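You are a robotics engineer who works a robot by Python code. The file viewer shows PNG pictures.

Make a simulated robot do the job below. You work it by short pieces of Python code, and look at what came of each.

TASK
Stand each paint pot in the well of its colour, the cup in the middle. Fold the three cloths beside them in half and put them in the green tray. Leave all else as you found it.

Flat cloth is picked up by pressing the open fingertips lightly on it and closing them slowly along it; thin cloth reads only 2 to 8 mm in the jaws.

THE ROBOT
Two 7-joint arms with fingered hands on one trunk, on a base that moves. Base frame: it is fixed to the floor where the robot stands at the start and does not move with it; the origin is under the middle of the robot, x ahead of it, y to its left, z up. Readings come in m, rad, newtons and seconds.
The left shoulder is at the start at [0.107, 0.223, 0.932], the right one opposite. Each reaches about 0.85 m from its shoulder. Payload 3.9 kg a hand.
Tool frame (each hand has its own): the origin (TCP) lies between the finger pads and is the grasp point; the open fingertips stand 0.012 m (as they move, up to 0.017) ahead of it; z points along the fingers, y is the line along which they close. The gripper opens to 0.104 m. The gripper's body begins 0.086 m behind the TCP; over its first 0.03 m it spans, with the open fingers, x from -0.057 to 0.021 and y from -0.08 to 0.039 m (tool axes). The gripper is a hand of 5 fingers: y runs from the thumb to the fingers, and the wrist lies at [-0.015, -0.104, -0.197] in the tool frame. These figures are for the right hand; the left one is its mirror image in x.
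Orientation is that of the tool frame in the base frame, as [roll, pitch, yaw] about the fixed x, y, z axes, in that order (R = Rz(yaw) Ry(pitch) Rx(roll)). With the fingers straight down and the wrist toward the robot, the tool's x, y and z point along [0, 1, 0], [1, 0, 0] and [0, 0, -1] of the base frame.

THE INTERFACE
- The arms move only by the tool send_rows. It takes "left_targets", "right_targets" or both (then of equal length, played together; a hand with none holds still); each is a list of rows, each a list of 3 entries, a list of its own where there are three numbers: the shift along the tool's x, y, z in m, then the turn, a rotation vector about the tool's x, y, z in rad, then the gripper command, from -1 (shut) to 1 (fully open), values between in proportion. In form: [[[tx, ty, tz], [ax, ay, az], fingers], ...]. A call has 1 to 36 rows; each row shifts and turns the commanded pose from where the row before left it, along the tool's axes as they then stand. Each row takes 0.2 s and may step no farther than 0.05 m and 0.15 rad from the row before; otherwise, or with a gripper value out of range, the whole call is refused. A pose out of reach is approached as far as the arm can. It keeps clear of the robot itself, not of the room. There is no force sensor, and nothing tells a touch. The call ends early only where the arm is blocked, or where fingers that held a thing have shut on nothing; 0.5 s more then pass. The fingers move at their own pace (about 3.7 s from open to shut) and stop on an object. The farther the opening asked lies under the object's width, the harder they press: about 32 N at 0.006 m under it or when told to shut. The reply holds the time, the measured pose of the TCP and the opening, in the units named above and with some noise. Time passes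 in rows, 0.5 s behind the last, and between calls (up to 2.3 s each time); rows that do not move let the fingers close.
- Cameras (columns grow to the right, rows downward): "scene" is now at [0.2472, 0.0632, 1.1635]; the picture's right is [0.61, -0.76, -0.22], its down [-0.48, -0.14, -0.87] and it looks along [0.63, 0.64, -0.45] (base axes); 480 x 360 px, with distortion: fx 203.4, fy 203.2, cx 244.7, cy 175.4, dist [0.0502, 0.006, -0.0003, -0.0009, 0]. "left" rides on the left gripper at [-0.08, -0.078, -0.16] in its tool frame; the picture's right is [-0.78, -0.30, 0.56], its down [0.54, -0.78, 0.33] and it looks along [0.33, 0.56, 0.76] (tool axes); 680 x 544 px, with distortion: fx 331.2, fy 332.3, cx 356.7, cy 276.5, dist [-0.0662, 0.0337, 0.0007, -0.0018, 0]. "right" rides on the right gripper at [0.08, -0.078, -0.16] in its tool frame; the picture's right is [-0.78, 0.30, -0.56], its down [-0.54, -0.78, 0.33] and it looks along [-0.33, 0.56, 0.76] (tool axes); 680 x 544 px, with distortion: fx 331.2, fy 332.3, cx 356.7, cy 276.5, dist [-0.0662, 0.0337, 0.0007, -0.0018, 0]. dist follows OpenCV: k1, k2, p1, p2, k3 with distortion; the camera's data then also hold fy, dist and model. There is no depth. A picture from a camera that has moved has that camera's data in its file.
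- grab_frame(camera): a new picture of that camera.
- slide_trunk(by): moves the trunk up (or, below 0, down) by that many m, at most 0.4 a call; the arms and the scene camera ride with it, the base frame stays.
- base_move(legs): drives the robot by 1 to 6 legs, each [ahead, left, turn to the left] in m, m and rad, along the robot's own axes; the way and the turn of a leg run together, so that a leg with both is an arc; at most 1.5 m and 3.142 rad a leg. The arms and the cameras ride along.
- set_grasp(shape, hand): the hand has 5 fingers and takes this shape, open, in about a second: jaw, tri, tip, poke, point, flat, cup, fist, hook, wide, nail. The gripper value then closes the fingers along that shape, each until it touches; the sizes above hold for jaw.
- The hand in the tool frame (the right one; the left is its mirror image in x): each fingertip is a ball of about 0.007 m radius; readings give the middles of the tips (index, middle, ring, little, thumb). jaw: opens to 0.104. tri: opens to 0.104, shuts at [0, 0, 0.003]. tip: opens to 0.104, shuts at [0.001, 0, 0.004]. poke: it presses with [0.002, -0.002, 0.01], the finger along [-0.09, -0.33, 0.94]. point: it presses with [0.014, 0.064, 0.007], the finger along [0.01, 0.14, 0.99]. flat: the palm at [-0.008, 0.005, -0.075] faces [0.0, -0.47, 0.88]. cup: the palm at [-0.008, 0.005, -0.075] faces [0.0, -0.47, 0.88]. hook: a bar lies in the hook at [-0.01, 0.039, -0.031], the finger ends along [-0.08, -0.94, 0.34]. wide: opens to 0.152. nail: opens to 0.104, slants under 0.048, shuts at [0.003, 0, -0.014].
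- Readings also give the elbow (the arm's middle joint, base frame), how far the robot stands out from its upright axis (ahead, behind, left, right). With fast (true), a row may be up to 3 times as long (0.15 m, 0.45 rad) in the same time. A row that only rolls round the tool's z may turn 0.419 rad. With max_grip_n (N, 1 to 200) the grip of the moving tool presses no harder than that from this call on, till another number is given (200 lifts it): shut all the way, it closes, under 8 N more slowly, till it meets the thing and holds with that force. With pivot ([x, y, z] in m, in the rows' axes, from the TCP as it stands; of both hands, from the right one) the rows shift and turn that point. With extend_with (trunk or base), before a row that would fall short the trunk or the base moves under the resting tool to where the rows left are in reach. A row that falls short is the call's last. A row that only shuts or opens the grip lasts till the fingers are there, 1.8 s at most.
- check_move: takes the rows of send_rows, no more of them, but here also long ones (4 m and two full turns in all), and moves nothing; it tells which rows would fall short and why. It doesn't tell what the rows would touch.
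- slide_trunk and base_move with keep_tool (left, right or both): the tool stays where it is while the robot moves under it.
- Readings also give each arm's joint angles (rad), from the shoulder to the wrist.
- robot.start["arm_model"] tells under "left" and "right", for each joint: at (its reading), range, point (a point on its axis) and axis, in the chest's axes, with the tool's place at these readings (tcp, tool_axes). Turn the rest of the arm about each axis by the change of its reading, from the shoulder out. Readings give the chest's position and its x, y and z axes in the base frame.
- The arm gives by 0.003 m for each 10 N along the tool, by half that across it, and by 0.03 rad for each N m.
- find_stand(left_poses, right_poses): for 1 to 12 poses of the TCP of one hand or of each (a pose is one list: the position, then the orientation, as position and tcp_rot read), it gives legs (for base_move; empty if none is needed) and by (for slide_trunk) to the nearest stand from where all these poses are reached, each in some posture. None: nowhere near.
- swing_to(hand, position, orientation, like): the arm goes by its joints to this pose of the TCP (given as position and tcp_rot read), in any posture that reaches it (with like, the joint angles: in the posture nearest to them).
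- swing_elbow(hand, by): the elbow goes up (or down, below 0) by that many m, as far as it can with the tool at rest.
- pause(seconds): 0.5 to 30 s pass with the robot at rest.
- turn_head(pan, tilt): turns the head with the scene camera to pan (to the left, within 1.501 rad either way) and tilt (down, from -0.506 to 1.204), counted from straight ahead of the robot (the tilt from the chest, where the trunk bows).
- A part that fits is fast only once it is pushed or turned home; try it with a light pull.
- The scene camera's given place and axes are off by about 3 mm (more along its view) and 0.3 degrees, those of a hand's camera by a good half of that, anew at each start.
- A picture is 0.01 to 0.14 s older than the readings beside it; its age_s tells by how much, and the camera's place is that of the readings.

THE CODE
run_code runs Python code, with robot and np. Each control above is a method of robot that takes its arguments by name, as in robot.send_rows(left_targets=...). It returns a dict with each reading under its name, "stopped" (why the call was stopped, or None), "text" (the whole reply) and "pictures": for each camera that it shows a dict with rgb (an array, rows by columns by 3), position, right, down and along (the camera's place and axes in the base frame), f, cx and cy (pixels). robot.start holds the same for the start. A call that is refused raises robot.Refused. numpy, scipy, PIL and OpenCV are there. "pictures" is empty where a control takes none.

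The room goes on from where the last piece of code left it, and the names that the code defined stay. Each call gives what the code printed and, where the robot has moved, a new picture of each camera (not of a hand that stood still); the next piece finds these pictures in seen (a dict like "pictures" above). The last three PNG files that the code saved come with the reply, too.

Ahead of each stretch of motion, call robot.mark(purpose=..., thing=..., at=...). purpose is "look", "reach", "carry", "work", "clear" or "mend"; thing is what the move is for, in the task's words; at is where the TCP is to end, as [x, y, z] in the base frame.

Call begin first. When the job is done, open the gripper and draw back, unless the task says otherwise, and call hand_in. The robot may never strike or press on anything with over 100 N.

Request:
begin()

```text
The code runs in /workdir/runs/start0.
time: 0.0
left_position: [0.3349, 0.507, 0.9678]
left_tcp_rot: [-3.14, 0.0, 1.569]
left_finger_gap: 0.1037
left_shape: jaw
left_fingertips: [[-0.0065, 0.0581, 0.0026], [0.011, 0.0593, 0.0037], [0.0278, 0.0598, 0.0002], [0.0438, 0.0571, -0.0193], [-0.0002, -0.0592, 0.0022]]
left_joint angles: [-0.939, 1.339, 2.232, 1.908, 1.754, -1.833, 0.154]
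left_elbow: [0.046, 0.546, 0.927]
right_position: [0.5038, 0.0113, 0.9521]
right_tcp_rot: [3.142, 0.002, 1.571]
right_finger_gap: 0.1037
right_shape: jaw
right_fingertips: [[0.0068, 0.0578, 0.0034], [-0.0108, 0.059, 0.0039], [-0.0278, 0.0592, 0.0005], [-0.0428, 0.057, -0.0192], [0.0001, -0.0591, 0.002]]
right_joint angles: [2.428, 0.304, -1.415, 1.799, -1.676, 1.71, -1.665]
right_elbow: [0.383, -0.302, 1.09]
trunk travel left (down, up): [-0.077, 0.314]
robot x, y, heading: [0.0004, -0.002, 0.002]
stands out: [0.58, 0.45, 0.61, 0.36]
chest position: [0.0707, 0.002, 0.945]
chest axes: [[0.9393, -0.0007, -0.3431], [0.0, 1.0, -0.0021], [0.3431, 0.002, 0.9393]]
head pan, tilt: [0.71, 0.208]
at 0 s; pictures: scene, right, left
```

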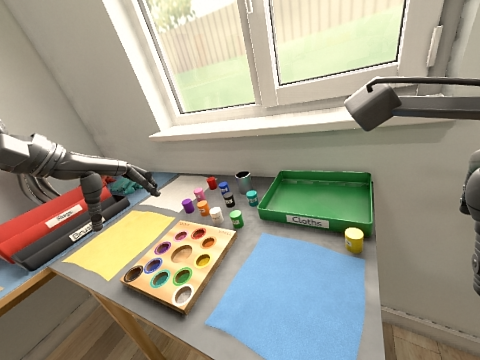

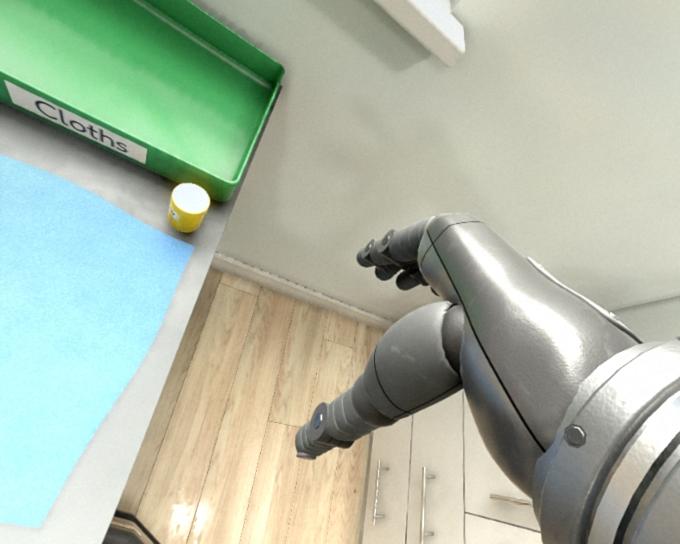

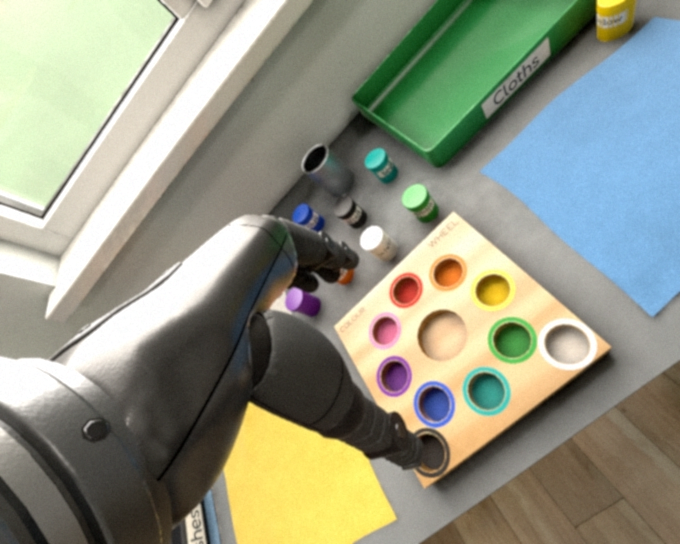

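```python
import cv2, json
from PIL import Image
s=robot.start
print(s.keys())
print(s['text'])
for k,v in s['pictures'].items():
    print(k,{a:(b if a!='rgb' else b.shape) for a,b in v.items()})
print(s['arm_model'])
im=s['pictures']['scene']['rgb']
Image.fromarray(im).resize((1440,1080),Image.BICUBIC).save('a.png')
im=s['pictures']['left']['rgb']
Image.fromarray(im).resize((1360,1088),Image.BICUBIC).save('b.png')
```

```text
dict_keys(['stopped', 'text', 'time', 'left_position', 'left_tcp_rot', 'left_finger_gap', 'left_shape', 'left_fingertips', 'left_joint angles', 'left_elbow', 'right_position', 'right_tcp_rot', 'right_finger_gap', 'right_shape', 'right_fingertips', 'right_joint angles', 'right_elbow', 'trunk travel left (down, up)', 'robot x, y, heading', 'stands out', 'chest position', 'chest axes', 'head pan, tilt', 'pictures', 'arm_model'])
time: 0.0
left_position: [0.3349, 0.507, 0.9678]
left_tcp_rot: [-3.14, 0.0, 1.569]
left_finger_gap: 0.1037
left_shape: jaw
left_fingertips: [[-0.0065, 0.0581, 0.0026], [0.011, 0.0593, 0.0037], [0.0278, 0.0598, 0.0002], [0.0438, 0.0571, -0.0193], [-0.0002, -0.0592, 0.0022]]
left_joint angles: [-0.939, 1.339, 2.232, 1.908, 1.754, -1.833, 0.154]
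left_elbow: [0.046, 0.546, 0.927]
right_position: [0.5038, 0.0113, 0.9521]
right_tcp_rot: [3.142, 0.002, 1.571]
right_finger_gap: 0.1037
right_shape: jaw
right_fingertips: [[0.0068, 0.0578, 0.0034], [-0.0108, 0.059, 0.0039], [-0.0278, 0.0592, 0.0005], [-0.0428, 0.057, -0.0192], [0.0001, -0.0591, 0.002]]
right_joint angles: [2.428, 0.304, -1.415, 1.799, -1.676, 1.71, -1.665]
right_elbow: [0.383, -0.302, 1.09]
trunk travel left (down, up): [-0.077, 0.314]
robot x, y, heading: [0.0004, -0.002, 0.002]
stands out: [0.58, 0.45, 0.61, 0.36]
chest position: [0.0707, 0.002, 0.945]
chest axes: [[0.9393, -0.0007, -0.3431], [0.0, 1.0, -0.0021], [0.3431, 0.002, 0.9393]]
head pan, tilt: [0.71, 0.208]
scene {'position': array([0.2472, 0.0632, 1.1635]), 'right': array([ 0.6122, -0.7589, -0.222 ]), 'down': array([-0.4826, -0.1362, -0.8652]), 'along': array([ 0.6263,  0.6369, -0.4496]), 'f': 203.4, 'cx': 244.7, 'cy': 175.4, 'fy': 203.2, 'dist': array([ 0.0502,  0.006 , -0.0003, -0.0009,  0.    ]), 'model': 'radial', 'age_s': 0.039, 'rgb': (360, 480, 3)}
right {'position': array([0.4267, 0.0916, 1.1125]), 'right': array([ 0.2958, -0.7745,  0.5592]), 'down': array([-0.7766, -0.5359, -0.3312]), 'along': array([ 0.5562, -0.3363, -0.7599]), 'f': 331.2, 'cx': 356.7, 'cy': 276.5, 'fy': 332.3, 'dist': array([-0.0662,  0.0337,  0.0007, -0.0018,  0.    ]), 'model': 'radial', 'age_s': 0.047, 'rgb': (544, 680, 3)}
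left {'position': array([0.2579, 0.4264, 1.1282]), 'right': array([-0.2984, -0.7756, -0.5561]), 'down': array([-0.776 ,  0.5364, -0.3316]), 'along': array([ 0.5556,  0.3327, -0.762 ]), 'f': 331.2, 'cx': 356.7, 'cy': 276.5, 'fy': 332.3, 'dist': array([-0.0662,  0.0337,  0.0007, -0.0018,  0.    ]), 'model': 'radial', 'age_s': 0.046, 'rgb': (544, 680, 3)}
{'left': {'at': [-0.93829, 1.33937, 2.2321, 1.90677, 1.75406, -1.83277, 0.15289], 'range': [[-1.15192, 2.96706], [-0.40143, 2.56563], [-2.56563, 2.56563], [0.03491, 2.51327], [-2.86234, 2.86234], [-2.00713, 2.00713], [-3.00197, 3.00197]], 'point': [[0.038, 0.1516, 0.0005], [0.0379, 0.2211, 0.0006], [0.0197, 0.3167, -0.0126], [-0.0177, 0.5436, -0.0243], [0.0096, 0.5484, 0.0705], [0.0716, 0.5172, 0.2641], [0.1178, 0.5174, 0.2342]], 'axis': [[0.0007, -1.0, -0.002], [0.5927, 0.002, -0.8054], [0.1855, -0.9735, 0.134], [0.9491, 0.1422, -0.281], [-0.3014, 0.1517, -0.9414], [-0.0832, -0.9877, -0.1325], [-0.8394, -0.0022, 0.5435]], 'slides': [False, False, False, False, False, False, False], 'tcp': [0.2374, 0.5029, 0.1146], 'tool_axes': [[0.0005, 1.0, 0.0048], [0.9392, -0.0021, 0.3433], [0.3433, 0.0043, -0.9392]]}, 'right': {'at': [2.4274, 0.30404, -1.41494, 1.79891, -1.67569, 1.71112, -1.6647], 'range': [[-1.15192, 2.96706], [-0.40143, 2.56563], [-2.56563, 2.56563], [0.03491, 2.51327], [-2.86234, 2.86234], [-2.00713, 2.00713], [-3.00197, 3.00197]], 'point': [[0.0382, -0.1555, -0.0001], [0.0383, -0.225, -0.0003], [0.0996, -0.2546, 0.0706], [0.2441, -0.3046, 0.2427], [0.25, -0.2108, 0.2732], [0.2361, -0.0082, 0.3052], [0.2823, -0.0081, 0.2754]], 'axis': [[0.0007, -1.0, -0.002], [0.7569, 0.0019, -0.6536], [0.6238, -0.3004, 0.7216], [-0.778, -0.1499, 0.6101], [-0.0679, 0.9855, 0.1556], [-0.5397, 0.0949, -0.8365], [0.8404, 0.0016, -0.542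]], 'slides': [False, False, False, False, False, False, False], 'tcp': [0.4021, 0.0072, 0.1562], 'tool_axes': [[-0.0008, 1.0, 0.0018], [0.9386, 0.0001, 0.345], [0.345, 0.0019, -0.9386]]}}
at 0 s; pictures: a.png, b.png
```

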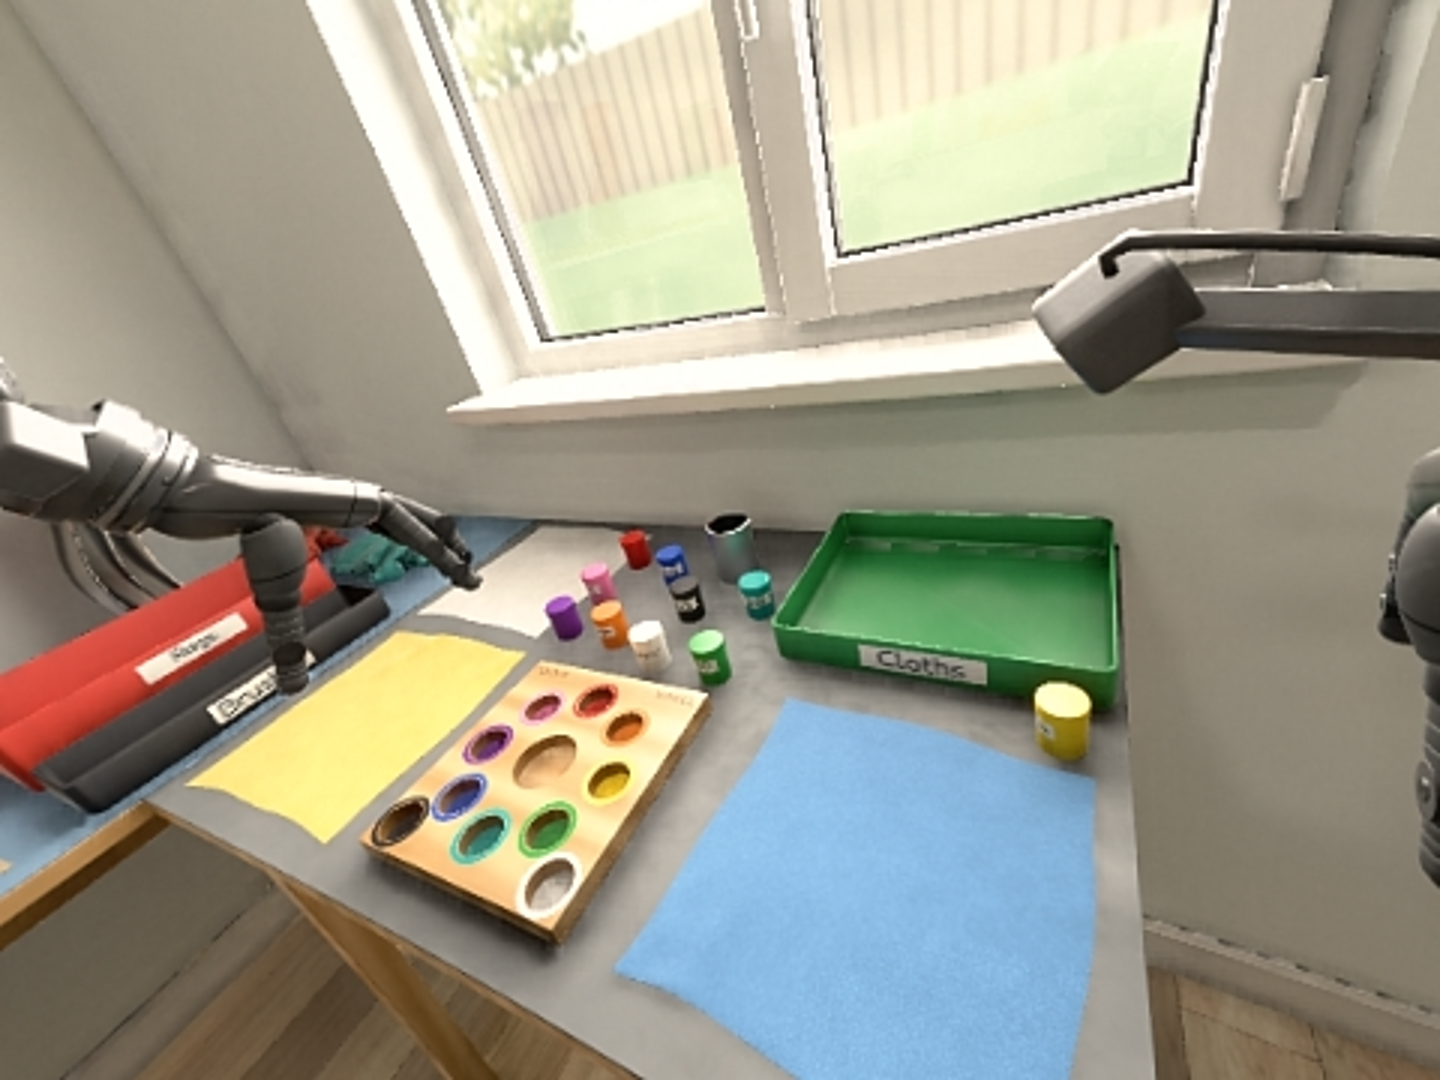

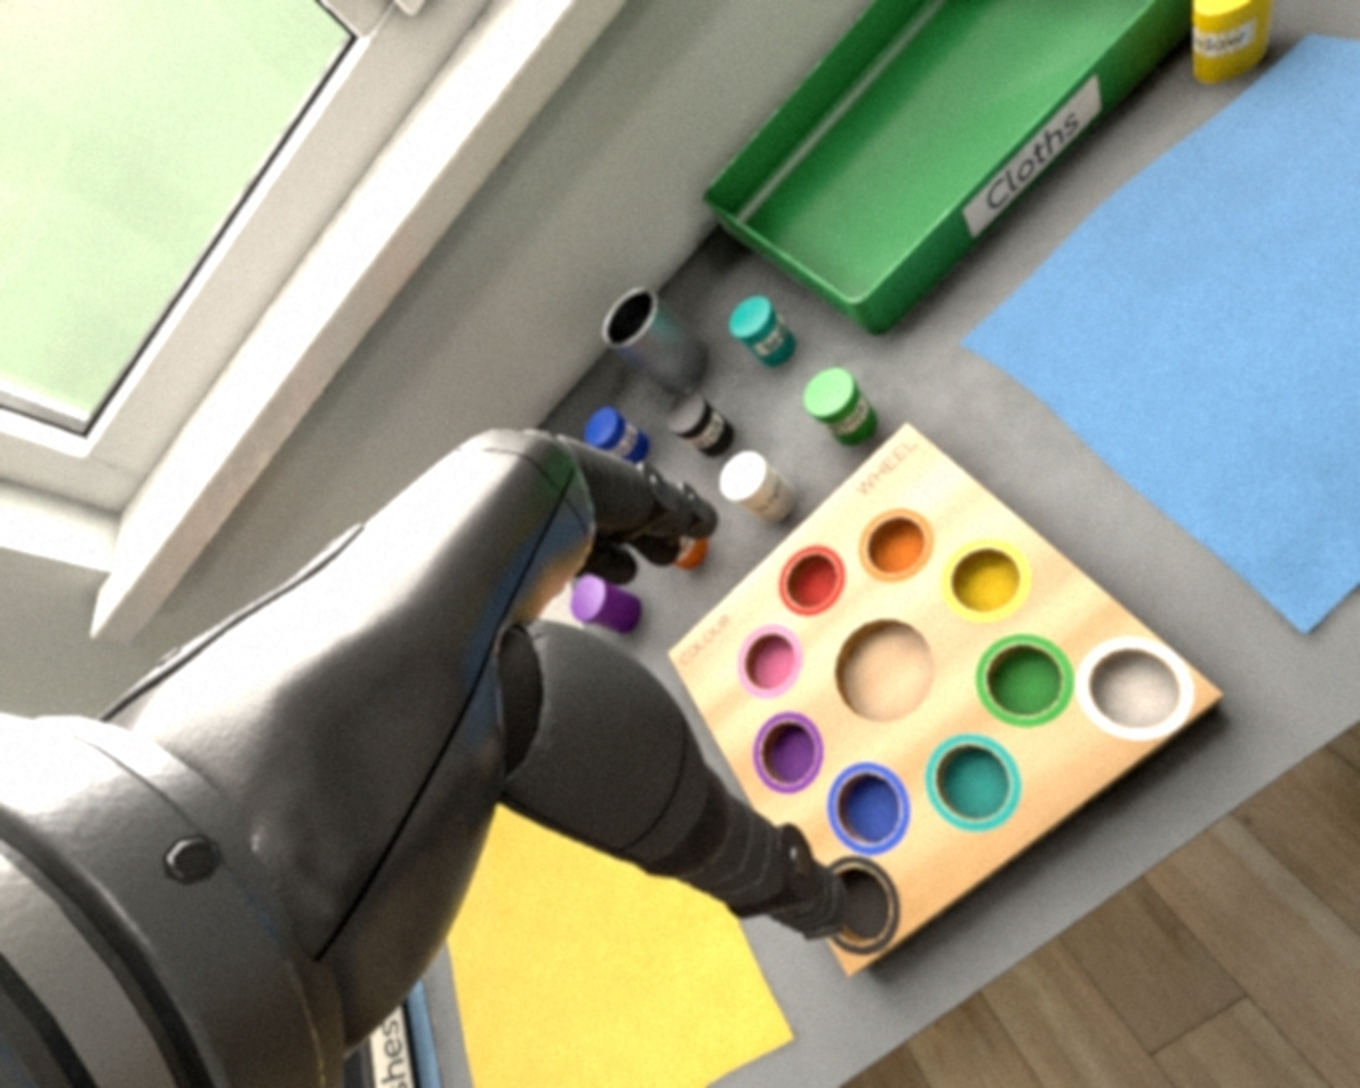

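```python
from scipy.spatial.transform import Rotation as Rot
from PIL import ImageDraw
np.set_printoptions(precision=4,suppress=True,linewidth=160)
def Kmat(c): return np.array([[c['f'],0,c['cx']],[0,c.get('fy',c['f']),c['cy']],[0,0,1.]])
def Rc(c): return np.array([c['right'],c['down'],c['along']]).T
def ray(c,uv):
    p=cv2.undistortPointsIter(np.array(uv,float).reshape(-1,1,2),Kmat(c),np.array(c['dist'],float),None,None,(3,50,1e-9)).reshape(-1,2)
    d=np.c_[p,np.ones(len(p))]@Rc(c).T
    d/=np.linalg.norm(d,axis=1)[:,None]
    return d[0] if np.ndim(uv)==1 else d
def onz(c,uv,z):
    d=ray(c,uv); o=np.array(c['position'])
    if d.ndim==1: return o+d*(z-o[2])/d[2]
    return o+d*((z-o[2])/d[:,2])[:,None]
def proj(c,P):
    P=np.array(P,float); Q=(P.reshape(-1,3)-c['position'])@Rc(c)
    uv,_=cv2.projectPoints(Q.reshape(-1,1,3),np.zeros(3),np.zeros(3),Kmat(c),np.array(c['dist'],float))
    uv=uv.reshape(-1,2)
    return uv[0] if P.ndim==1 else uv
def tri(obs):
    A=np.zeros((3,3));b=np.zeros(3)
    for c,uv in obs:
        d=ray(c,uv);M=np.eye(3)-np.outer(d,d);A+=M;b+=M@c['position']
    P=np.linalg.solve(A,b)
    return P,[round(float(np.linalg.norm(proj(c,P)-uv)),1) for c,uv in obs]
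def ortho(c,z,xr,yr,res=0.001):
    xs=np.arange(xr[1],xr[0],-res); ys=np.arange(yr[1],yr[0],-res)
    X,Y=np.meshgrid(xs,ys,indexing='ij')
    P=np.stack([X,Y,np.full_like(X,z)],-1).reshape(-1,3)
    Q=(P-c['position'])@Rc(c)
    x=Q[:,0]/Q[:,2];y=Q[:,1]/Q[:,2];r2=x*x+y*y;k1,k2,p1,p2,k3=c['dist']
    g=1+k1*r2+k2*r2**2+k3*r2**3
    u=(x*g+2*p1*x*y+p2*(r2+2*x*x))*c['f']+c['cx'];v=(y*g+p1*(r2+2*y*y)+2*p2*x*y)*c['fy']+c['cy']
    u[(Q[:,2]<0.01)|(r2>4)]=-100
    return cv2.remap(np.ascontiguousarray(c['rgb']),u.reshape(X.shape).astype('f4'),v.reshape(X.shape).astype('f4'),cv2.INTER_CUBIC)
def grid(im,xr,yr,res=0.001,step=0.05):
    I=Image.fromarray(im).convert('RGB');d=ImageDraw.Draw(I,'RGBA')
    for x in np.arange(np.ceil(xr[0]/step)*step,xr[1],step):
        r=(xr[1]-x)/res;d.line([(0,r),(I.width,r)],fill=(255,0,0,70));d.text((2,r-10),'%.2f'%x,fill=(255,0,0,255))
    for y in np.arange(np.ceil(yr[0]/step)*step,yr[1],step):
        r=(yr[1]-y)/res;d.line([(r,0),(r,I.height)],fill=(255,0,0,70));d.text((r+2,2),'%.2f'%y,fill=(255,0,0,255))
    return I
def crop(c,box,k=4,name='a.png',marks=None):
    x0,y0,x1,y1=box
    I=Image.fromarray(c['rgb']).crop(box).resize(((x1-x0)*k,(y1-y0)*k),Image.BICUBIC)
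    d=ImageDraw.Draw(I,'RGBA')
    st=10 if k>=5 else 20
    for x in range((x0//st+1)*st,x1,st):
        d.line([((x-x0+.5)*k,0),((x-x0+.5)*k,6)],fill=(255,0,0,255));d.text(((x-x0)*k-6,8),str(x),fill=(255,0,0,255))
    for y in range((y0//st+1)*st,y1,st):
        d.line([(0,(y-y0+.5)*k),(6,(y-y0+.5)*k)],fill=(255,0,0,255));d.text((8,(y-y0)*k-4),str(y),fill=(255,0,0,255))
    if marks is not None:
        for u,v in marks:
            a=(u-x0+.5)*k;b=(v-y0+.5)*k;d.ellipse([a-1.5,b-1.5,a+1.5,b+1.5],fill=(255,0,255,255))
    if name: I.save(name)
    return I
S0,L0,R0=[s['pictures'][k] for k in ('scene','left','right')]
f3=lambda u,v:np.array([(u+.5)/3-.5,(v+.5)/3-.5]); f2=lambda u,v:np.array([(u+.5)/2-.5,(v+.5)/2-.5])
for n,a,b in [('board FR',(556,933),(1221,692)),('board BR',(711,692),(907,423)),('board BL',(540,660),(668,655)),('board FL',(361,840),(850,975)),
  ('blue BL',(789,699),(961,343)),('blue FL',(616,970),(1307,633)),('blue BR',(1094,779),(1310,34)),('yellow FR',(326,842),(794,1038)),
  ('green top',(707,642),(830,394)),('white top',(646,632),(745,476)),('teal top',(755,580),(752,317)),('purple top',(561,605),(590,597)),('blue top',(670,553),(603,427)),('cup top',(728,523),(630,316)),('tray FL',(773,625),(860,305)),('tray BL',(842,512),(706,200))]:
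    print(n,*tri([(S0,f3(*a)),(L0,f2(*b))]))
print('yellow top',tri([(S0,f3(1062,697)),(R0,(190,197))]))
print('blue BR',tri([(S0,f3(1094,779)),(R0,(194,246)),(L0,f2(1310,34))]))
```

```text
board FR [0.3026 0.3797 0.7715] [1.3, 2.6]
board BR [0.5168 0.4256 0.7743] [0.9, 2.0]
board BL [0.4679 0.6394 0.7776] [0.8, 1.8]
board FL [0.2569 0.5931 0.7748] [1.4, 3.0]
blue BL [0.5586 0.3682 0.7542] [0.5, 1.1]
blue FL [0.3119 0.3357 0.7575] [1.9, 3.7]
blue BR [0.5886 0.127  0.7589] [0.3, 0.6]
yellow FR [0.2393 0.6432 0.7601] [1.4, 3.1]
green top [0.5532 0.4546 0.7975] [0.7, 1.5]
white top [0.5388 0.5297 0.7979] [0.6, 1.3]
teal top [0.6587 0.4729 0.7992] [0.5, 1.2]
purple top [0.5337 0.6776 0.7969] [0.6, 1.3]
blue top [0.6721 0.624  0.7979] [0.4, 1.0]
cup top [0.7165 0.5513 0.8296] [0.3, 0.7]
tray FL [0.6013 0.4072 0.7973] [0.7, 1.6]
tray BL [0.823  0.4561 0.7993] [0.8, 1.8]
yellow top (array([0.6227, 0.1547, 0.794 ]), [0.2, 0.4])
blue BR (array([0.5927, 0.1262, 0.7568]), [0.8, 3.4, 3.0])
at 0 s; pictures: none, as the robot has not moved
```

```python
xr=(0.1,0.95);yr=(0.0,1.25)
grid(ortho(S0,0.756,xr,yr),xr,yr).save('a.png')
grid(ortho(L0,0.756,xr,yr),xr,yr).save('b.png')
grid(ortho(R0,0.756,xr,yr),xr,yr).save('c.png')
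```

```text
at 0 s; pictures: a.png, b.png, c.png
```

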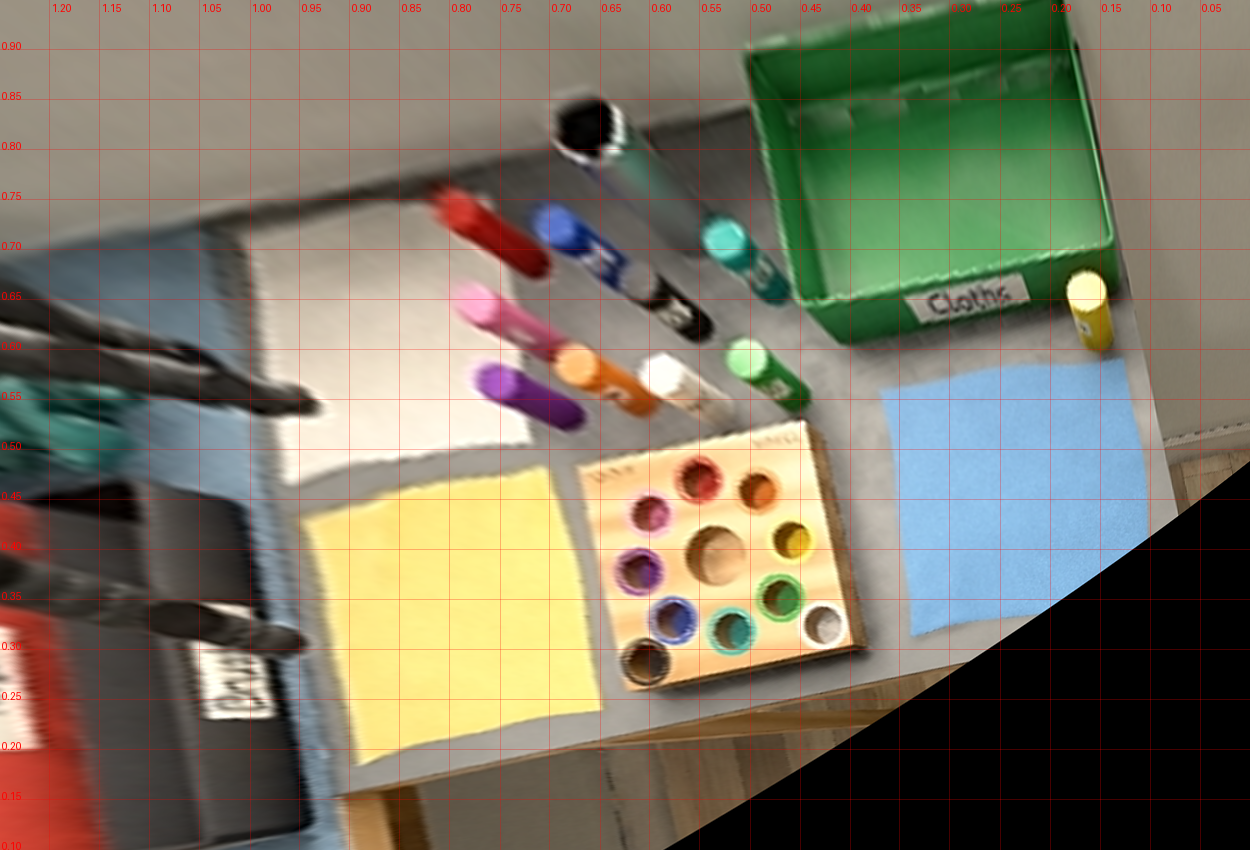

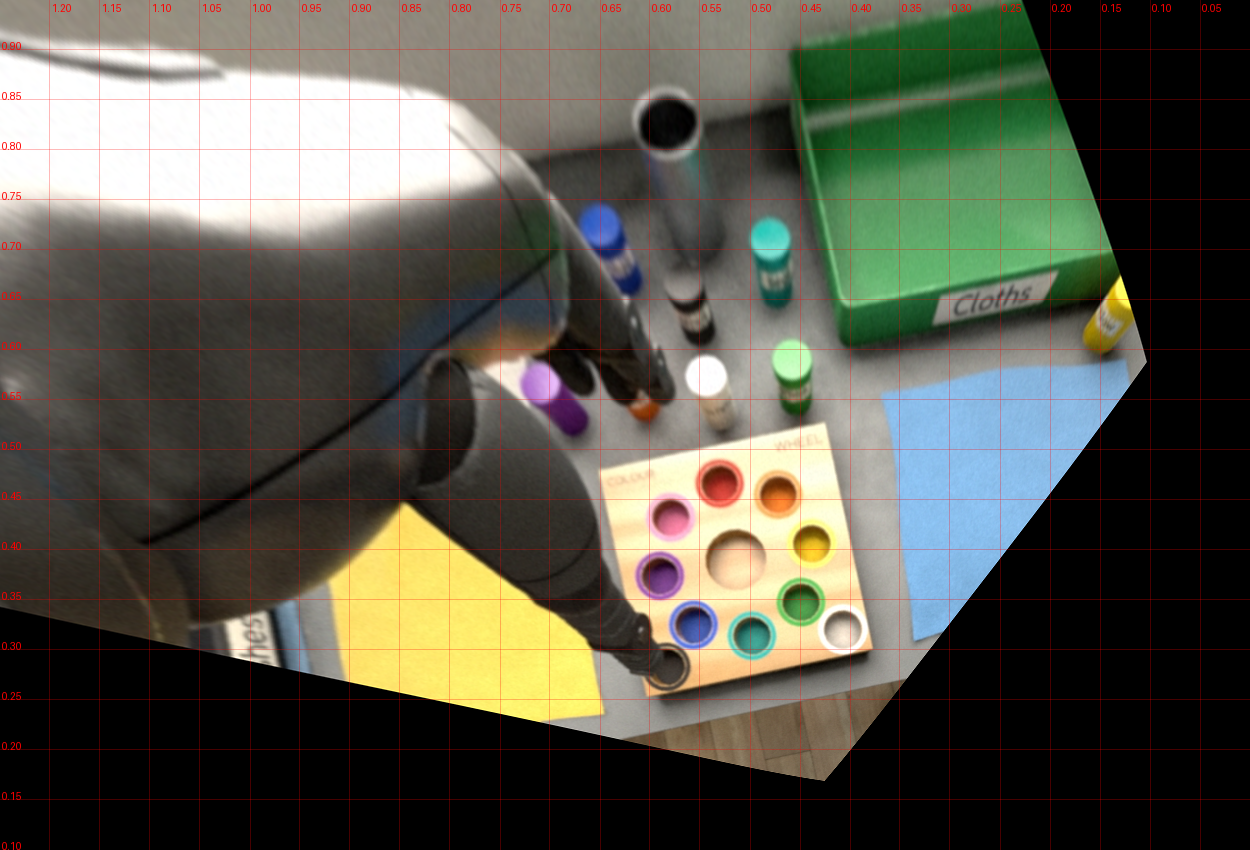

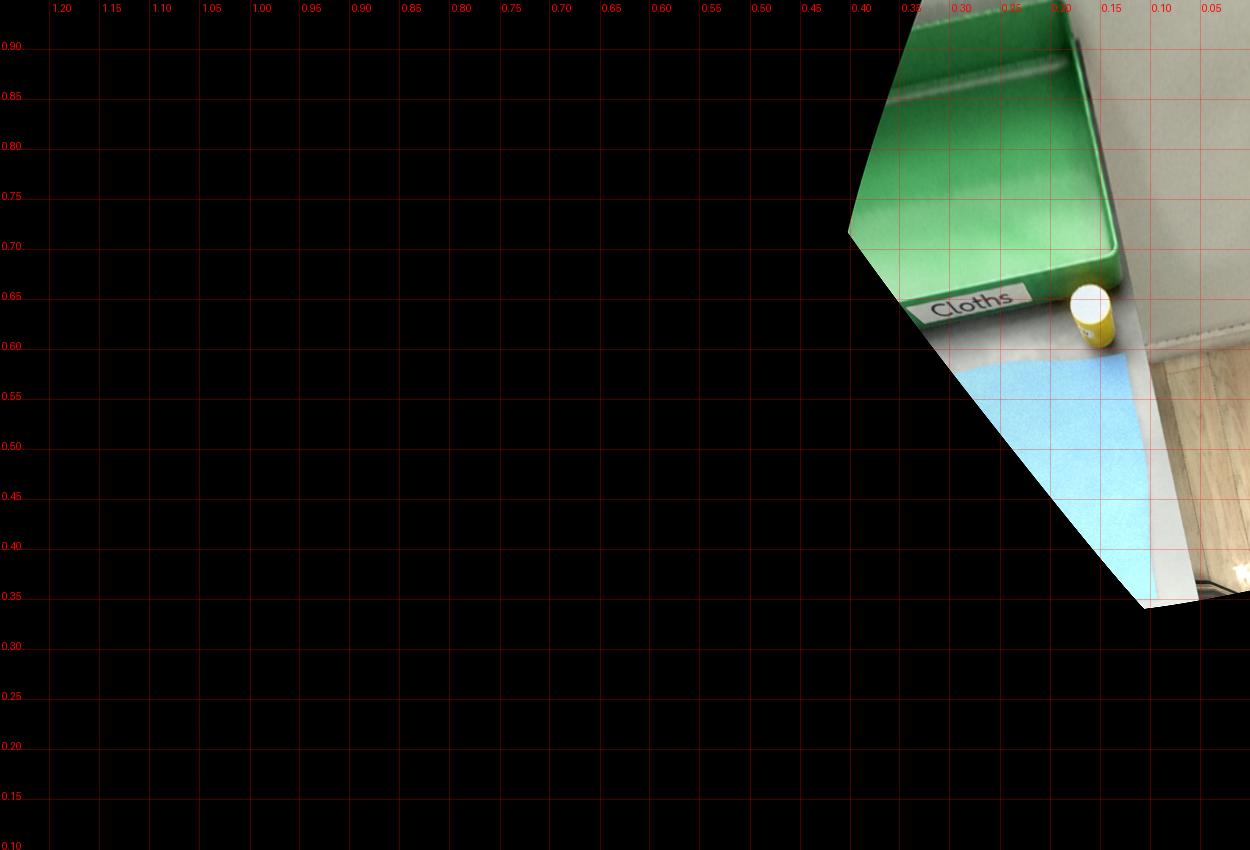

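```python
print('sill',tri([(S0,f3(447,409)),(L0,f2(92,636))]), tri([(S0,f3(1365,362)),(R0,(449,66))]))
robot.mark(purpose='look',thing='the floor and table beside the paint pots',at=[0.335,0.507,0.968])
r=robot.turn_head(pan=1.25,tilt=0.65)
print(r['text'])
S1=r['pictures']['scene']
Image.fromarray(S1['rgb']).resize((1440,1080),Image.BICUBIC).save('a.png')
```

```text
sill (array([0.6774, 1.0727, 0.9808]), [0.7, 2.2]) (array([0.7162, 0.0386, 1.0122]), [2.2, 4.8])
time: 1.4
left_position: [0.3344, 0.5071, 0.968]
left_tcp_rot: [-3.14, 0.002, 1.569]
left_finger_gap: 0.1037
left_shape: jaw
left_fingertips: [[-0.0065, 0.0581, 0.0026], [0.011, 0.0593, 0.0037], [0.0278, 0.0598, 0.0002], [0.0438, 0.0571, -0.0193], [-0.0002, -0.0592, 0.0022]]
left_joint angles: [-0.937, 1.34, 2.232, 1.906, 1.754, -1.834, 0.154]
left_elbow: [0.046, 0.546, 0.927]
right_position: [0.5038, 0.0112, 0.9519]
right_tcp_rot: [3.142, 0.004, 1.571]
right_finger_gap: 0.1037
right_shape: jaw
right_fingertips: [[0.0068, 0.0578, 0.0034], [-0.0108, 0.059, 0.0039], [-0.0278, 0.0592, 0.0005], [-0.0428, 0.057, -0.0192], [0.0001, -0.0591, 0.002]]
right_joint angles: [2.428, 0.304, -1.415, 1.798, -1.676, 1.712, -1.665]
right_elbow: [0.383, -0.302, 1.09]
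trunk travel left (down, up): [-0.077, 0.314]
robot x, y, heading: [0.0004, -0.002, 0.002]
stands out: [0.58, 0.45, 0.61, 0.36]
chest position: [0.0707, 0.002, 0.945]
chest axes: [[0.9393, -0.0008, -0.3431], [0.0, 1.0, -0.0021], [0.3431, 0.002, 0.9393]]
head pan, tilt: [1.248, 0.649]
Traceback (most recent call last):
  File "code4", line 6, in <module>
    S1=r['pictures']['scene']
       ~~~~~~~~~~~~~^^^^^^^^^
KeyError: 'scene'
at 1 s; pictures: scene
```

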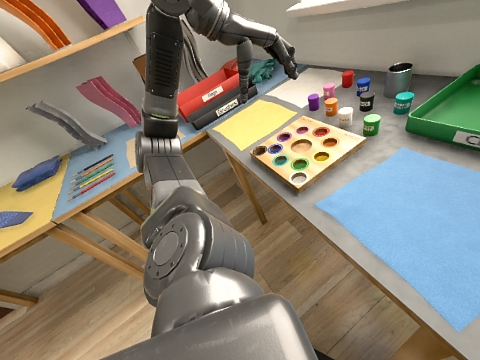

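```python
S1=seen['scene']
Image.fromarray(S1['rgb']).resize((1440,1080),Image.BICUBIC).save('a.png')
xr=(-0.5,0.95);yr=(-0.05,1.5)
grid(ortho(S1,0.756,xr,yr,0.0015),xr,yr,0.0015,0.1).save('b.png')
print({k:v for k,v in S1.items() if k!='rgb'})
print([m for m in dir(robot) if not m.startswith('_')])
```

```text
{'position': array([0.1927, 0.0848, 1.1403]), 'right': array([ 0.891 , -0.3173, -0.3247]), 'down': array([-0.4531, -0.5755, -0.6808]), 'along': array([ 0.0292,  0.7537, -0.6565]), 'f': 203.4, 'cx': 244.7, 'cy': 175.4, 'fy': 203.2, 'dist': array([ 0.0502,  0.006 , -0.0003, -0.0009,  0.    ]), 'model': 'radial', 'age_s': 0.029}
['Refused', 'start']
at 1 s; pictures: a.png, b.png
```

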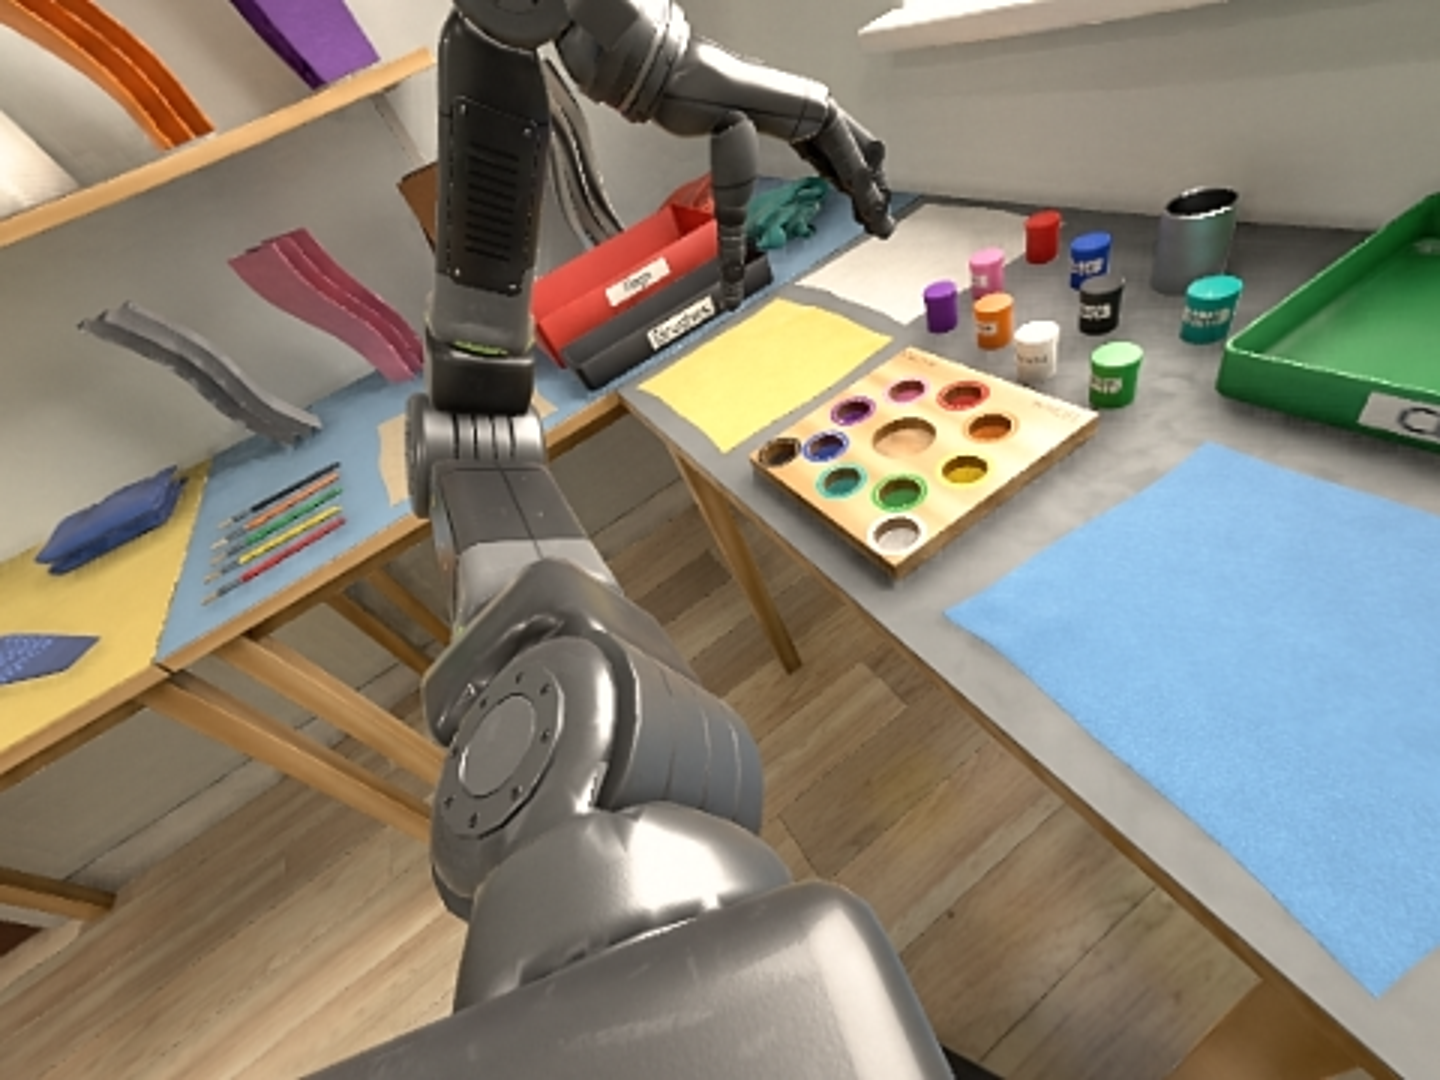

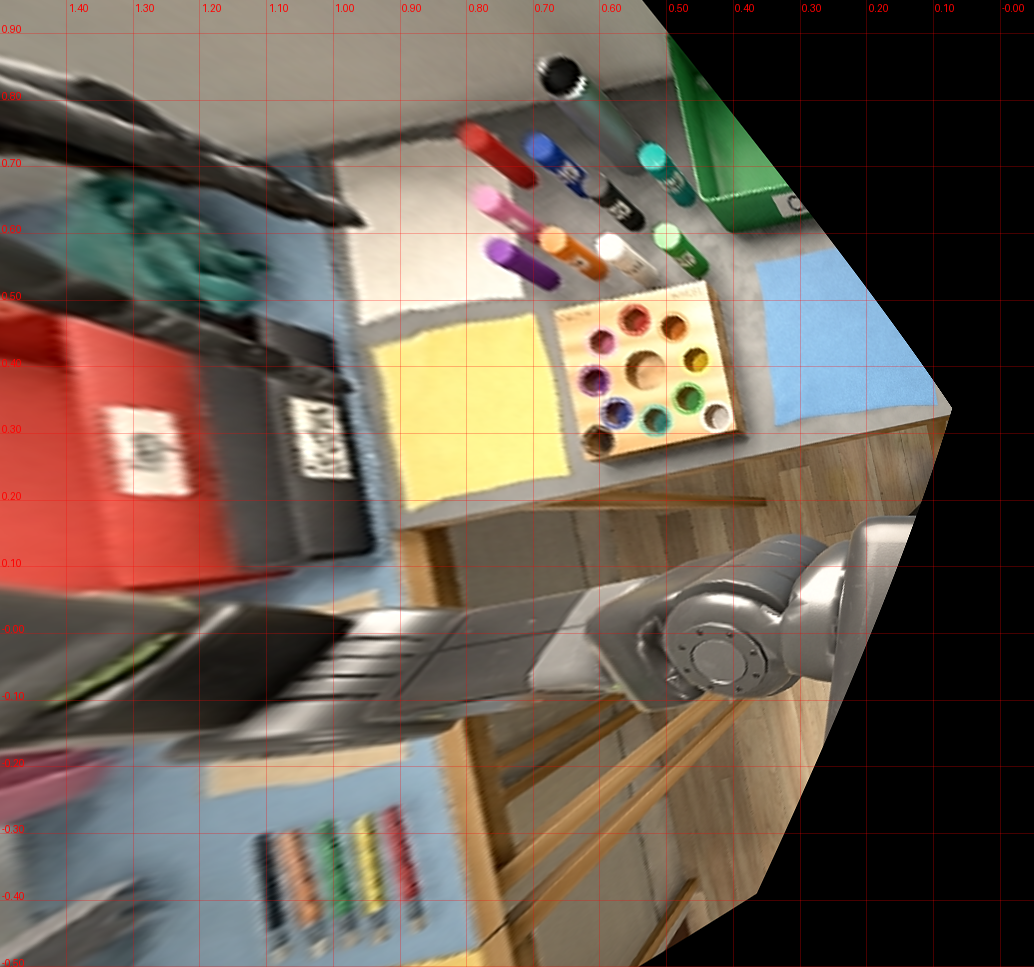

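```python
from scipy.optimize import least_squares
TH=0.21
U=np.array([np.cos(TH),np.sin(TH),0]);V=np.array([-np.sin(TH),np.cos(TH),0]);Z=np.array([0,0,1.])
def T2B(u,v,z): return u*U+v*V+z*Z
def B2T(p): p=np.array(p); return np.stack([p@U,p@V,p@Z],-1)
AM=s['arm_model']
def fk(h,q,full=False):
    m=AM[h];R=np.eye(3);t=np.zeros(3);pts=[]
    for i in range(7):
        a=np.array(m['axis'][i]);a=a/np.linalg.norm(a);p=np.array(m['point'][i])
        pts.append(R@p+t)
        Ri=Rot.from_rotvec(a*(q[i]-m['at'][i])).as_matrix()
        t=R@(p-Ri@p)+t;R=R@Ri
    P=R@np.array(m['tcp'])+t;RR=R@np.array(m['tool_axes']).T
    return (P,RR,np.array(pts)) if full else (P,RR)
def Rdown(yaw,pitch=0,roll=0):
    # yaw: heading of tool y in the base frame; pitch>0: fingers lean ahead; roll: about tool y
    R0_=np.array([[0,1,0],[1,0,0],[0,0,-1.]]).T
    return Rot.from_euler('z',yaw).as_matrix()@R0_@Rot.from_euler('x',-pitch).as_matrix()@Rot.from_euler('y',roll).as_matrix()
Cp=np.array(r['chest position']);Cr=np.array(r['chest axes']).T
for h in ('left','right'):
    P,RR,pts=fk(h,r[h+'_joint angles'],True);print(Cp+Cr@P,(Cp+pts@Cr.T))
def ik(h,P,R,Cp,Cr,q0):
    m=AM[h];lo,hi=np.array(m['range']).T;mid=(lo+hi)/2;half=(hi-lo)/2
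    Pc=Cr.T@(P-Cp);Rc_=Cr.T@R
    def f(q):
        p,rr=fk(h,q)
        return np.r_[(p-Pc)*100,Rot.from_matrix(rr@Rc_.T).as_rotvec()*30,0.1*((q-mid)/half)**3]
    o=least_squares(f,np.clip(q0,lo+1e-3,hi-1e-3),bounds=(lo,hi),max_nfev=60)
    p,rr,pts=fk(h,o.x,True)
    return o.x,np.linalg.norm(p-Pc),np.min(np.minimum(o.x-lo,hi-o.x)),Cp+Cr@pts[3]
def rpy(R): return list(Rot.from_matrix(R).as_euler('xyz'))
def pose(u,v,z,yaw=0): return [float(a) for a in list(T2B(u,v,z))+rpy(Rdown(TH+yaw))]
print(pose(0.5,0.4,0.8))
print(robot.find_stand(right_poses=[pose(0.64,0.02,0.79),pose(0.82,0.39,0.82,0.3),pose(0.8,0.55,0.79,0.5),pose(0.4,0.3,0.79),pose(0.4,0.5,0.87,0.4)]))
print(robot.find_stand(left_poses=[pose(0.76,0.83,0.76,-0.2),pose(0.49,0.8,0.76,-0.2)],right_poses=[pose(0.76,0.63,0.76,0.3),pose(0.49,0.6,0.76,0.3)]))
```

```text
[0.3329 0.505  0.9704] [[0.1066 0.1536 0.9321]
 [0.1065 0.2231 0.9321]
 [0.0849 0.3187 0.9257]
 [0.0459 0.5456 0.9271]
 [0.104  0.5506 1.0068]
 [0.2285 0.5198 1.1676]
 [0.2616 0.5199 1.1237]]
[0.5022 0.009  0.9541] [[ 0.1065 -0.1535  0.9321]
 [ 0.1066 -0.223   0.932 ]
 [ 0.1885 -0.2525  0.9777]
 [ 0.3832 -0.3023  1.09  ]
 [ 0.3992 -0.2085  1.1165]
 [ 0.3973 -0.0058  1.151 ]
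 [ 0.4305 -0.0059  1.1072]]
[0.4056314974236343, 0.49544231581270914, 0.8, 3.141592653589793, 0.0, 1.7807963267948965]
{'stopped': None, 'text': 'legs: [[0.075, 0.45, 0.0], [0.0, 0.0, 1.047]]\nby: 0.3', 'legs': [[0.075, 0.45, 0.0], [0.0, 0.0, 1.047]], 'by': 0.3, 'pictures': {}}
{'stopped': None, 'text': 'legs: [[0.075, 0.45, 0.0], [0.0, 0.0, 0.524]]\nby: 0.0', 'legs': [[0.075, 0.45, 0.0], [0.0, 0.0, 0.524]], 'by': 0.0, 'pictures': {}}
at 1 s; pictures: scene
```

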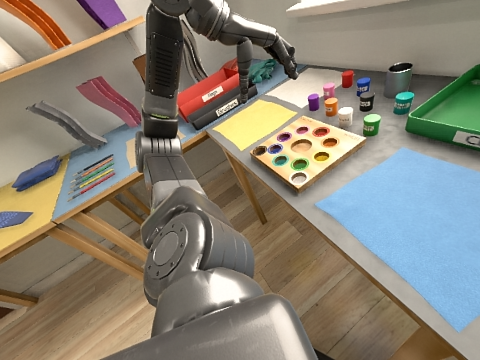

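```python
qR=np.array([1.2,0.8,-1.6,1.5,-1.6,1.6,-0.5])
qL0=np.array(r['left_joint angles'])
seeds={'right':[np.array(r['right_joint angles']),qL0,qL0*np.array([1,1,-1,1,-1,-1,-1]),np.array([0.5,0.6,-0.8,1.5,-1.6,1.2,-0.5])],'left':[qL0,np.array([0.5,0.6,0.8,1.5,1.6,-1.2,0.5])]}
for dz in (0,0.12,0.24):
    print('dz',dz)
    for yaw in (0,0.45):
      for fx,ly in [(0.25,0.1),(0.25,0.3),(0.4,-0.15),(0.4,0.1),(0.4,0.3),(0.6,-0.1),(0.6,0.15),(0.6,0.35),(0.68,0.15)]:
        best=None
        for q0 in seeds['right'][2:]:
            o=ik('right',np.array([0.107+fx,-0.223+ly,0.77]),Rdown(yaw),Cp+[0,0,dz],Cr,q0)
            if best is None or (round(o[1],3),-o[2])<(round(best[1],3),-best[2]): best=o
        print(yaw,fx,ly,np.round(best[0],2),'err %.3f marg %.2f'%best[1:3],np.round(best[3],2))
```

```text
dz 0
0 0.25 0.1 [ 1.84  0.59 -1.25  2.51 -1.94  1.99 -1.39] err 0.040 marg 0.00 [ 0.39 -0.39  0.92]
0 0.25 0.3 [ 2.42 -0.07 -1.71  2.2  -1.76  1.55 -0.85] err 0.000 marg 0.31 [ 0.39 -0.18  1.09]
0 0.4 -0.15 [ 1.59  1.5  -1.11  2.13 -1.91  1.18 -2.46] err 0.000 marg 0.38 [ 0.15 -0.55  0.93]
0 0.4 0.1 [ 2.11  0.77 -1.65  2.24 -2.08  1.48 -1.63] err 0.000 marg 0.27 [ 0.35 -0.44  0.98]
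0 0.4 0.3 [ 2.25  0.09 -1.77  1.85 -1.93  1.44 -1.33] err 0.000 marg 0.49 [ 0.42 -0.23  1.04]
0 0.6 -0.1 [ 2.    0.89 -1.58  1.39 -1.87  1.07 -2.57] err 0.000 marg 0.44 [ 0.33 -0.46  0.95]
0 0.6 0.15 [ 2.07  0.38 -1.7   1.36 -1.98  1.19 -2.05] err 0.000 marg 0.78 [ 0.42 -0.33  0.98]
0 0.6 0.35 [ 2.04 -0.23 -1.69  0.76 -1.94  1.22 -2.05] err 0.000 marg 0.17 [ 0.42 -0.13  0.97]
0 0.68 0.15 [ 2.02  0.17 -1.68  0.83 -1.87  1.08 -2.37] err 0.000 marg 0.57 [ 0.43 -0.26  0.96]
0.45 0.25 0.1 [ 1.51  0.75 -0.87  2.51  1.2  -1.8   1.05] err 0.040 marg 0.00 [ 0.34 -0.44  0.84]
0.45 0.25 0.3 [ 2.24  0.1  -1.64  2.31  1.15 -1.47  1.83] err 0.000 marg 0.21 [ 0.42 -0.24  1.03]
0.45 0.4 -0.15 [ 0.11  2.37 -0.24  1.99 -0.29  0.3   2.32] err 0.000 marg 0.20 [ 0.18 -0.46  1.15]
0.45 0.4 0.1 [ 1.8   0.89 -1.3   2.22  1.12 -1.34  0.88] err 0.000 marg 0.30 [ 0.33 -0.46  0.91]
0.45 0.4 0.3 [ 1.49  0.1  -1.02  1.91  0.67 -1.81  0.9 ] err 0.000 marg 0.20 [ 0.41 -0.24  0.81]
0.45 0.6 -0.1 [ 2.11  0.88 -1.78  1.23 -1.35  0.91  3.  ] err 0.000 marg 0.01 [ 0.33 -0.46  0.97]
0.45 0.6 0.15 [ 1.84  0.44 -1.33  1.32  1.19 -1.16  0.44] err 0.000 marg 0.84 [ 0.41 -0.35  0.91]
0.45 0.6 0.35 [ 1.91 -0.12 -1.41  0.85  1.13 -1.13  0.56] err 0.000 marg 0.29 [ 0.43 -0.17  0.93]
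0.45 0.68 0.15 [ 2.28  0.04 -2.56  0.75 -0.49  0.66  3.  ] err 0.000 marg 0.00 [ 0.42 -0.23  1.03]
dz 0.12
0 0.25 0.1 [ 1.18  0.63 -1.31  2.51 -2.74  1.96 -1.66] err 0.036 marg 0.00 [ 0.31 -0.4   0.87]
0 0.25 0.3 [ 1.99 -0.13 -1.92  2.17 -2.18  1.69 -0.78] err 0.000 marg 0.27 [ 0.43 -0.16  1.07]
0 0.4 -0.15 [ 1.28  1.47 -1.18  2.1  -2.23  0.89 -2.3 ] err 0.000 marg 0.42 [ 0.15 -0.55  1.03]
0 0.4 0.1 [ 1.83  0.75 -1.78  2.21 -2.45  1.38 -1.53] err 0.000 marg 0.30 [ 0.36 -0.43  1.03]
0 0.4 0.3 [ 1.99  0.05 -1.91  1.82 -2.22  1.4  -1.22] err 0.000 marg 0.45 [ 0.43 -0.22  1.07]
0 0.6 -0.1 [ 1.82  0.87 -1.68  1.35 -1.99  0.83 -2.46] err 0.000 marg 0.54 [ 0.33 -0.46  1.03]
0 0.6 0.15 [ 1.88  0.36 -1.78  1.33 -2.17  1.03 -1.93] err 0.000 marg 0.69 [ 0.42 -0.32  1.03]
0 0.6 0.35 [ 1.82 -0.25 -1.76  0.71 -2.11  1.07 -1.97] err 0.000 marg 0.15 [ 0.42 -0.12  1.02]
0 0.68 0.15 [ 1.84  0.14 -1.75  0.78 -1.97  0.9  -2.29] err 0.000 marg 0.54 [ 0.43 -0.25  1.02]
0.45 0.25 0.1 [ 0.82  0.76 -0.84  2.51  0.56 -1.59  0.76] err 0.036 marg 0.00 [ 0.23 -0.44  0.84]
0.45 0.25 0.3 [ 0.53 -0.15 -0.99  2.27 -0.27 -1.92  0.4 ] err 0.000 marg 0.08 [ 0.18 -0.16  0.74]
0.45 0.4 -0.15 [-0.27  2.24 -0.14  1.96  0.41  0.05  1.48] err 0.000 marg 0.33 [ 0.24 -0.48  1.2 ]
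0.45 0.4 0.1 [ 1.26  0.84 -1.11  2.18  0.74 -1.29  0.78] err 0.000 marg 0.33 [ 0.3  -0.45  0.92]
0.45 0.4 0.3 [ 1.23  0.16 -1.13  1.88  0.43 -1.6   0.86] err 0.000 marg 0.41 [ 0.36 -0.26  0.85]
0.45 0.6 -0.1 [ 1.87  0.86 -1.78  1.19 -1.4   0.7   2.96] err 0.000 marg 0.04 [ 0.33 -0.46  1.04]
0.45 0.6 0.15 [ 1.57  0.41 -1.25  1.29  0.97 -1.04  0.42] err 0.000 marg 0.82 [ 0.4  -0.34  0.95]
0.45 0.6 0.35 [ 1.68 -0.13 -1.39  0.8   0.93 -0.98  0.57] err 0.000 marg 0.27 [ 0.42 -0.16  0.98]
0.45 0.68 0.15 [ 2.05  0.04 -2.54  0.7  -0.58  0.5   3.  ] err 0.000 marg 0.00 [ 0.43 -0.22  1.08]
dz 0.24
0 0.25 0.1 [ 1.9   0.31 -2.57  2.4  -2.86  1.49 -0.62] err 0.002 marg 0.00 [ 0.42 -0.31  1.15]
0 0.25 0.3 [ 1.68 -0.13 -2.14  1.98 -2.51  1.64 -0.79] err 0.000 marg 0.27 [ 0.42 -0.16  1.09]
0 0.4 -0.15 [ 0.94  1.31 -1.14  1.91 -2.56  0.71 -2.15] err 0.000 marg 0.31 [ 0.17 -0.54  1.09]
0 0.4 0.1 [ 1.69  0.65 -2.03  2.02 -2.73  1.2  -1.34] err 0.000 marg 0.13 [ 0.37 -0.41  1.1 ]
0 0.4 0.3 [ 1.74  0.01 -2.05  1.64 -2.47  1.3  -1.16] err 0.000 marg 0.39 [ 0.43 -0.21  1.1 ]
0 0.6 -0.1 [ 1.63  0.76 -1.77  1.16 -2.09  0.58 -2.38] err 0.000 marg 0.62 [ 0.35 -0.43  1.1 ]
0 0.6 0.15 [ 1.67  0.28 -1.84  1.13 -2.33  0.85 -1.86] err 0.000 marg 0.53 [ 0.42 -0.29  1.09]
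0 0.6 0.35 [ 1.53 -0.4  -1.58  0.32 -2.41  0.86 -2.09] err 0.003 marg 0.00 [ 0.38 -0.08  1.06]
0 0.68 0.15 [ 1.61 -0.04 -1.75  0.38 -1.96  0.67 -2.44] err 0.000 marg 0.35 [ 0.42 -0.19  1.07]
0.45 0.25 0.1 [ 0.45  0.84 -0.93  2.4   0.12 -1.22  0.76] err 0.000 marg 0.11 [ 0.14 -0.46  0.94]
0.45 0.25 0.3 [ 0.5   0.11 -1.11  2.07 -0.22 -1.53  0.66] err 0.000 marg 0.44 [ 0.17 -0.24  0.85]
0.45 0.4 -0.15 [ 0.72  1.29 -0.83  1.78  1.22 -0.57 -0.02] err 0.000 marg 0.74 [ 0.16 -0.53  1.08]
0.45 0.4 0.1 [ 0.93  0.75 -1.06  1.99  0.48 -1.08  0.68] err 0.000 marg 0.52 [ 0.25 -0.43  0.97]
0.45 0.4 0.3 [ 0.9   0.12 -1.06  1.7   0.16 -1.35  0.68] err 0.000 marg 0.52 [ 0.29 -0.25  0.9 ]
0.45 0.6 -0.1 [ 1.8   0.69 -2.16  0.98 -0.86  0.37  2.59] err 0.000 marg 0.41 [ 0.37 -0.42  1.13]
0.45 0.6 0.15 [ 1.34  0.32 -1.16  1.09  0.81 -0.86  0.3 ] err 0.000 marg 0.72 [ 0.38 -0.31  1.  ]
0.45 0.6 0.35 [ 1.5  -0.29 -1.38  0.42  0.87 -0.71  0.41] err 0.000 marg 0.12 [ 0.39 -0.11  1.05]
0.45 0.68 0.15 [ 1.62 -0.09 -2.08  0.13  2.26 -0.59 -0.39] err 0.002 marg 0.10 [ 0.41 -0.18  1.07]
at 1 s; pictures: none, as the robot has not moved
```

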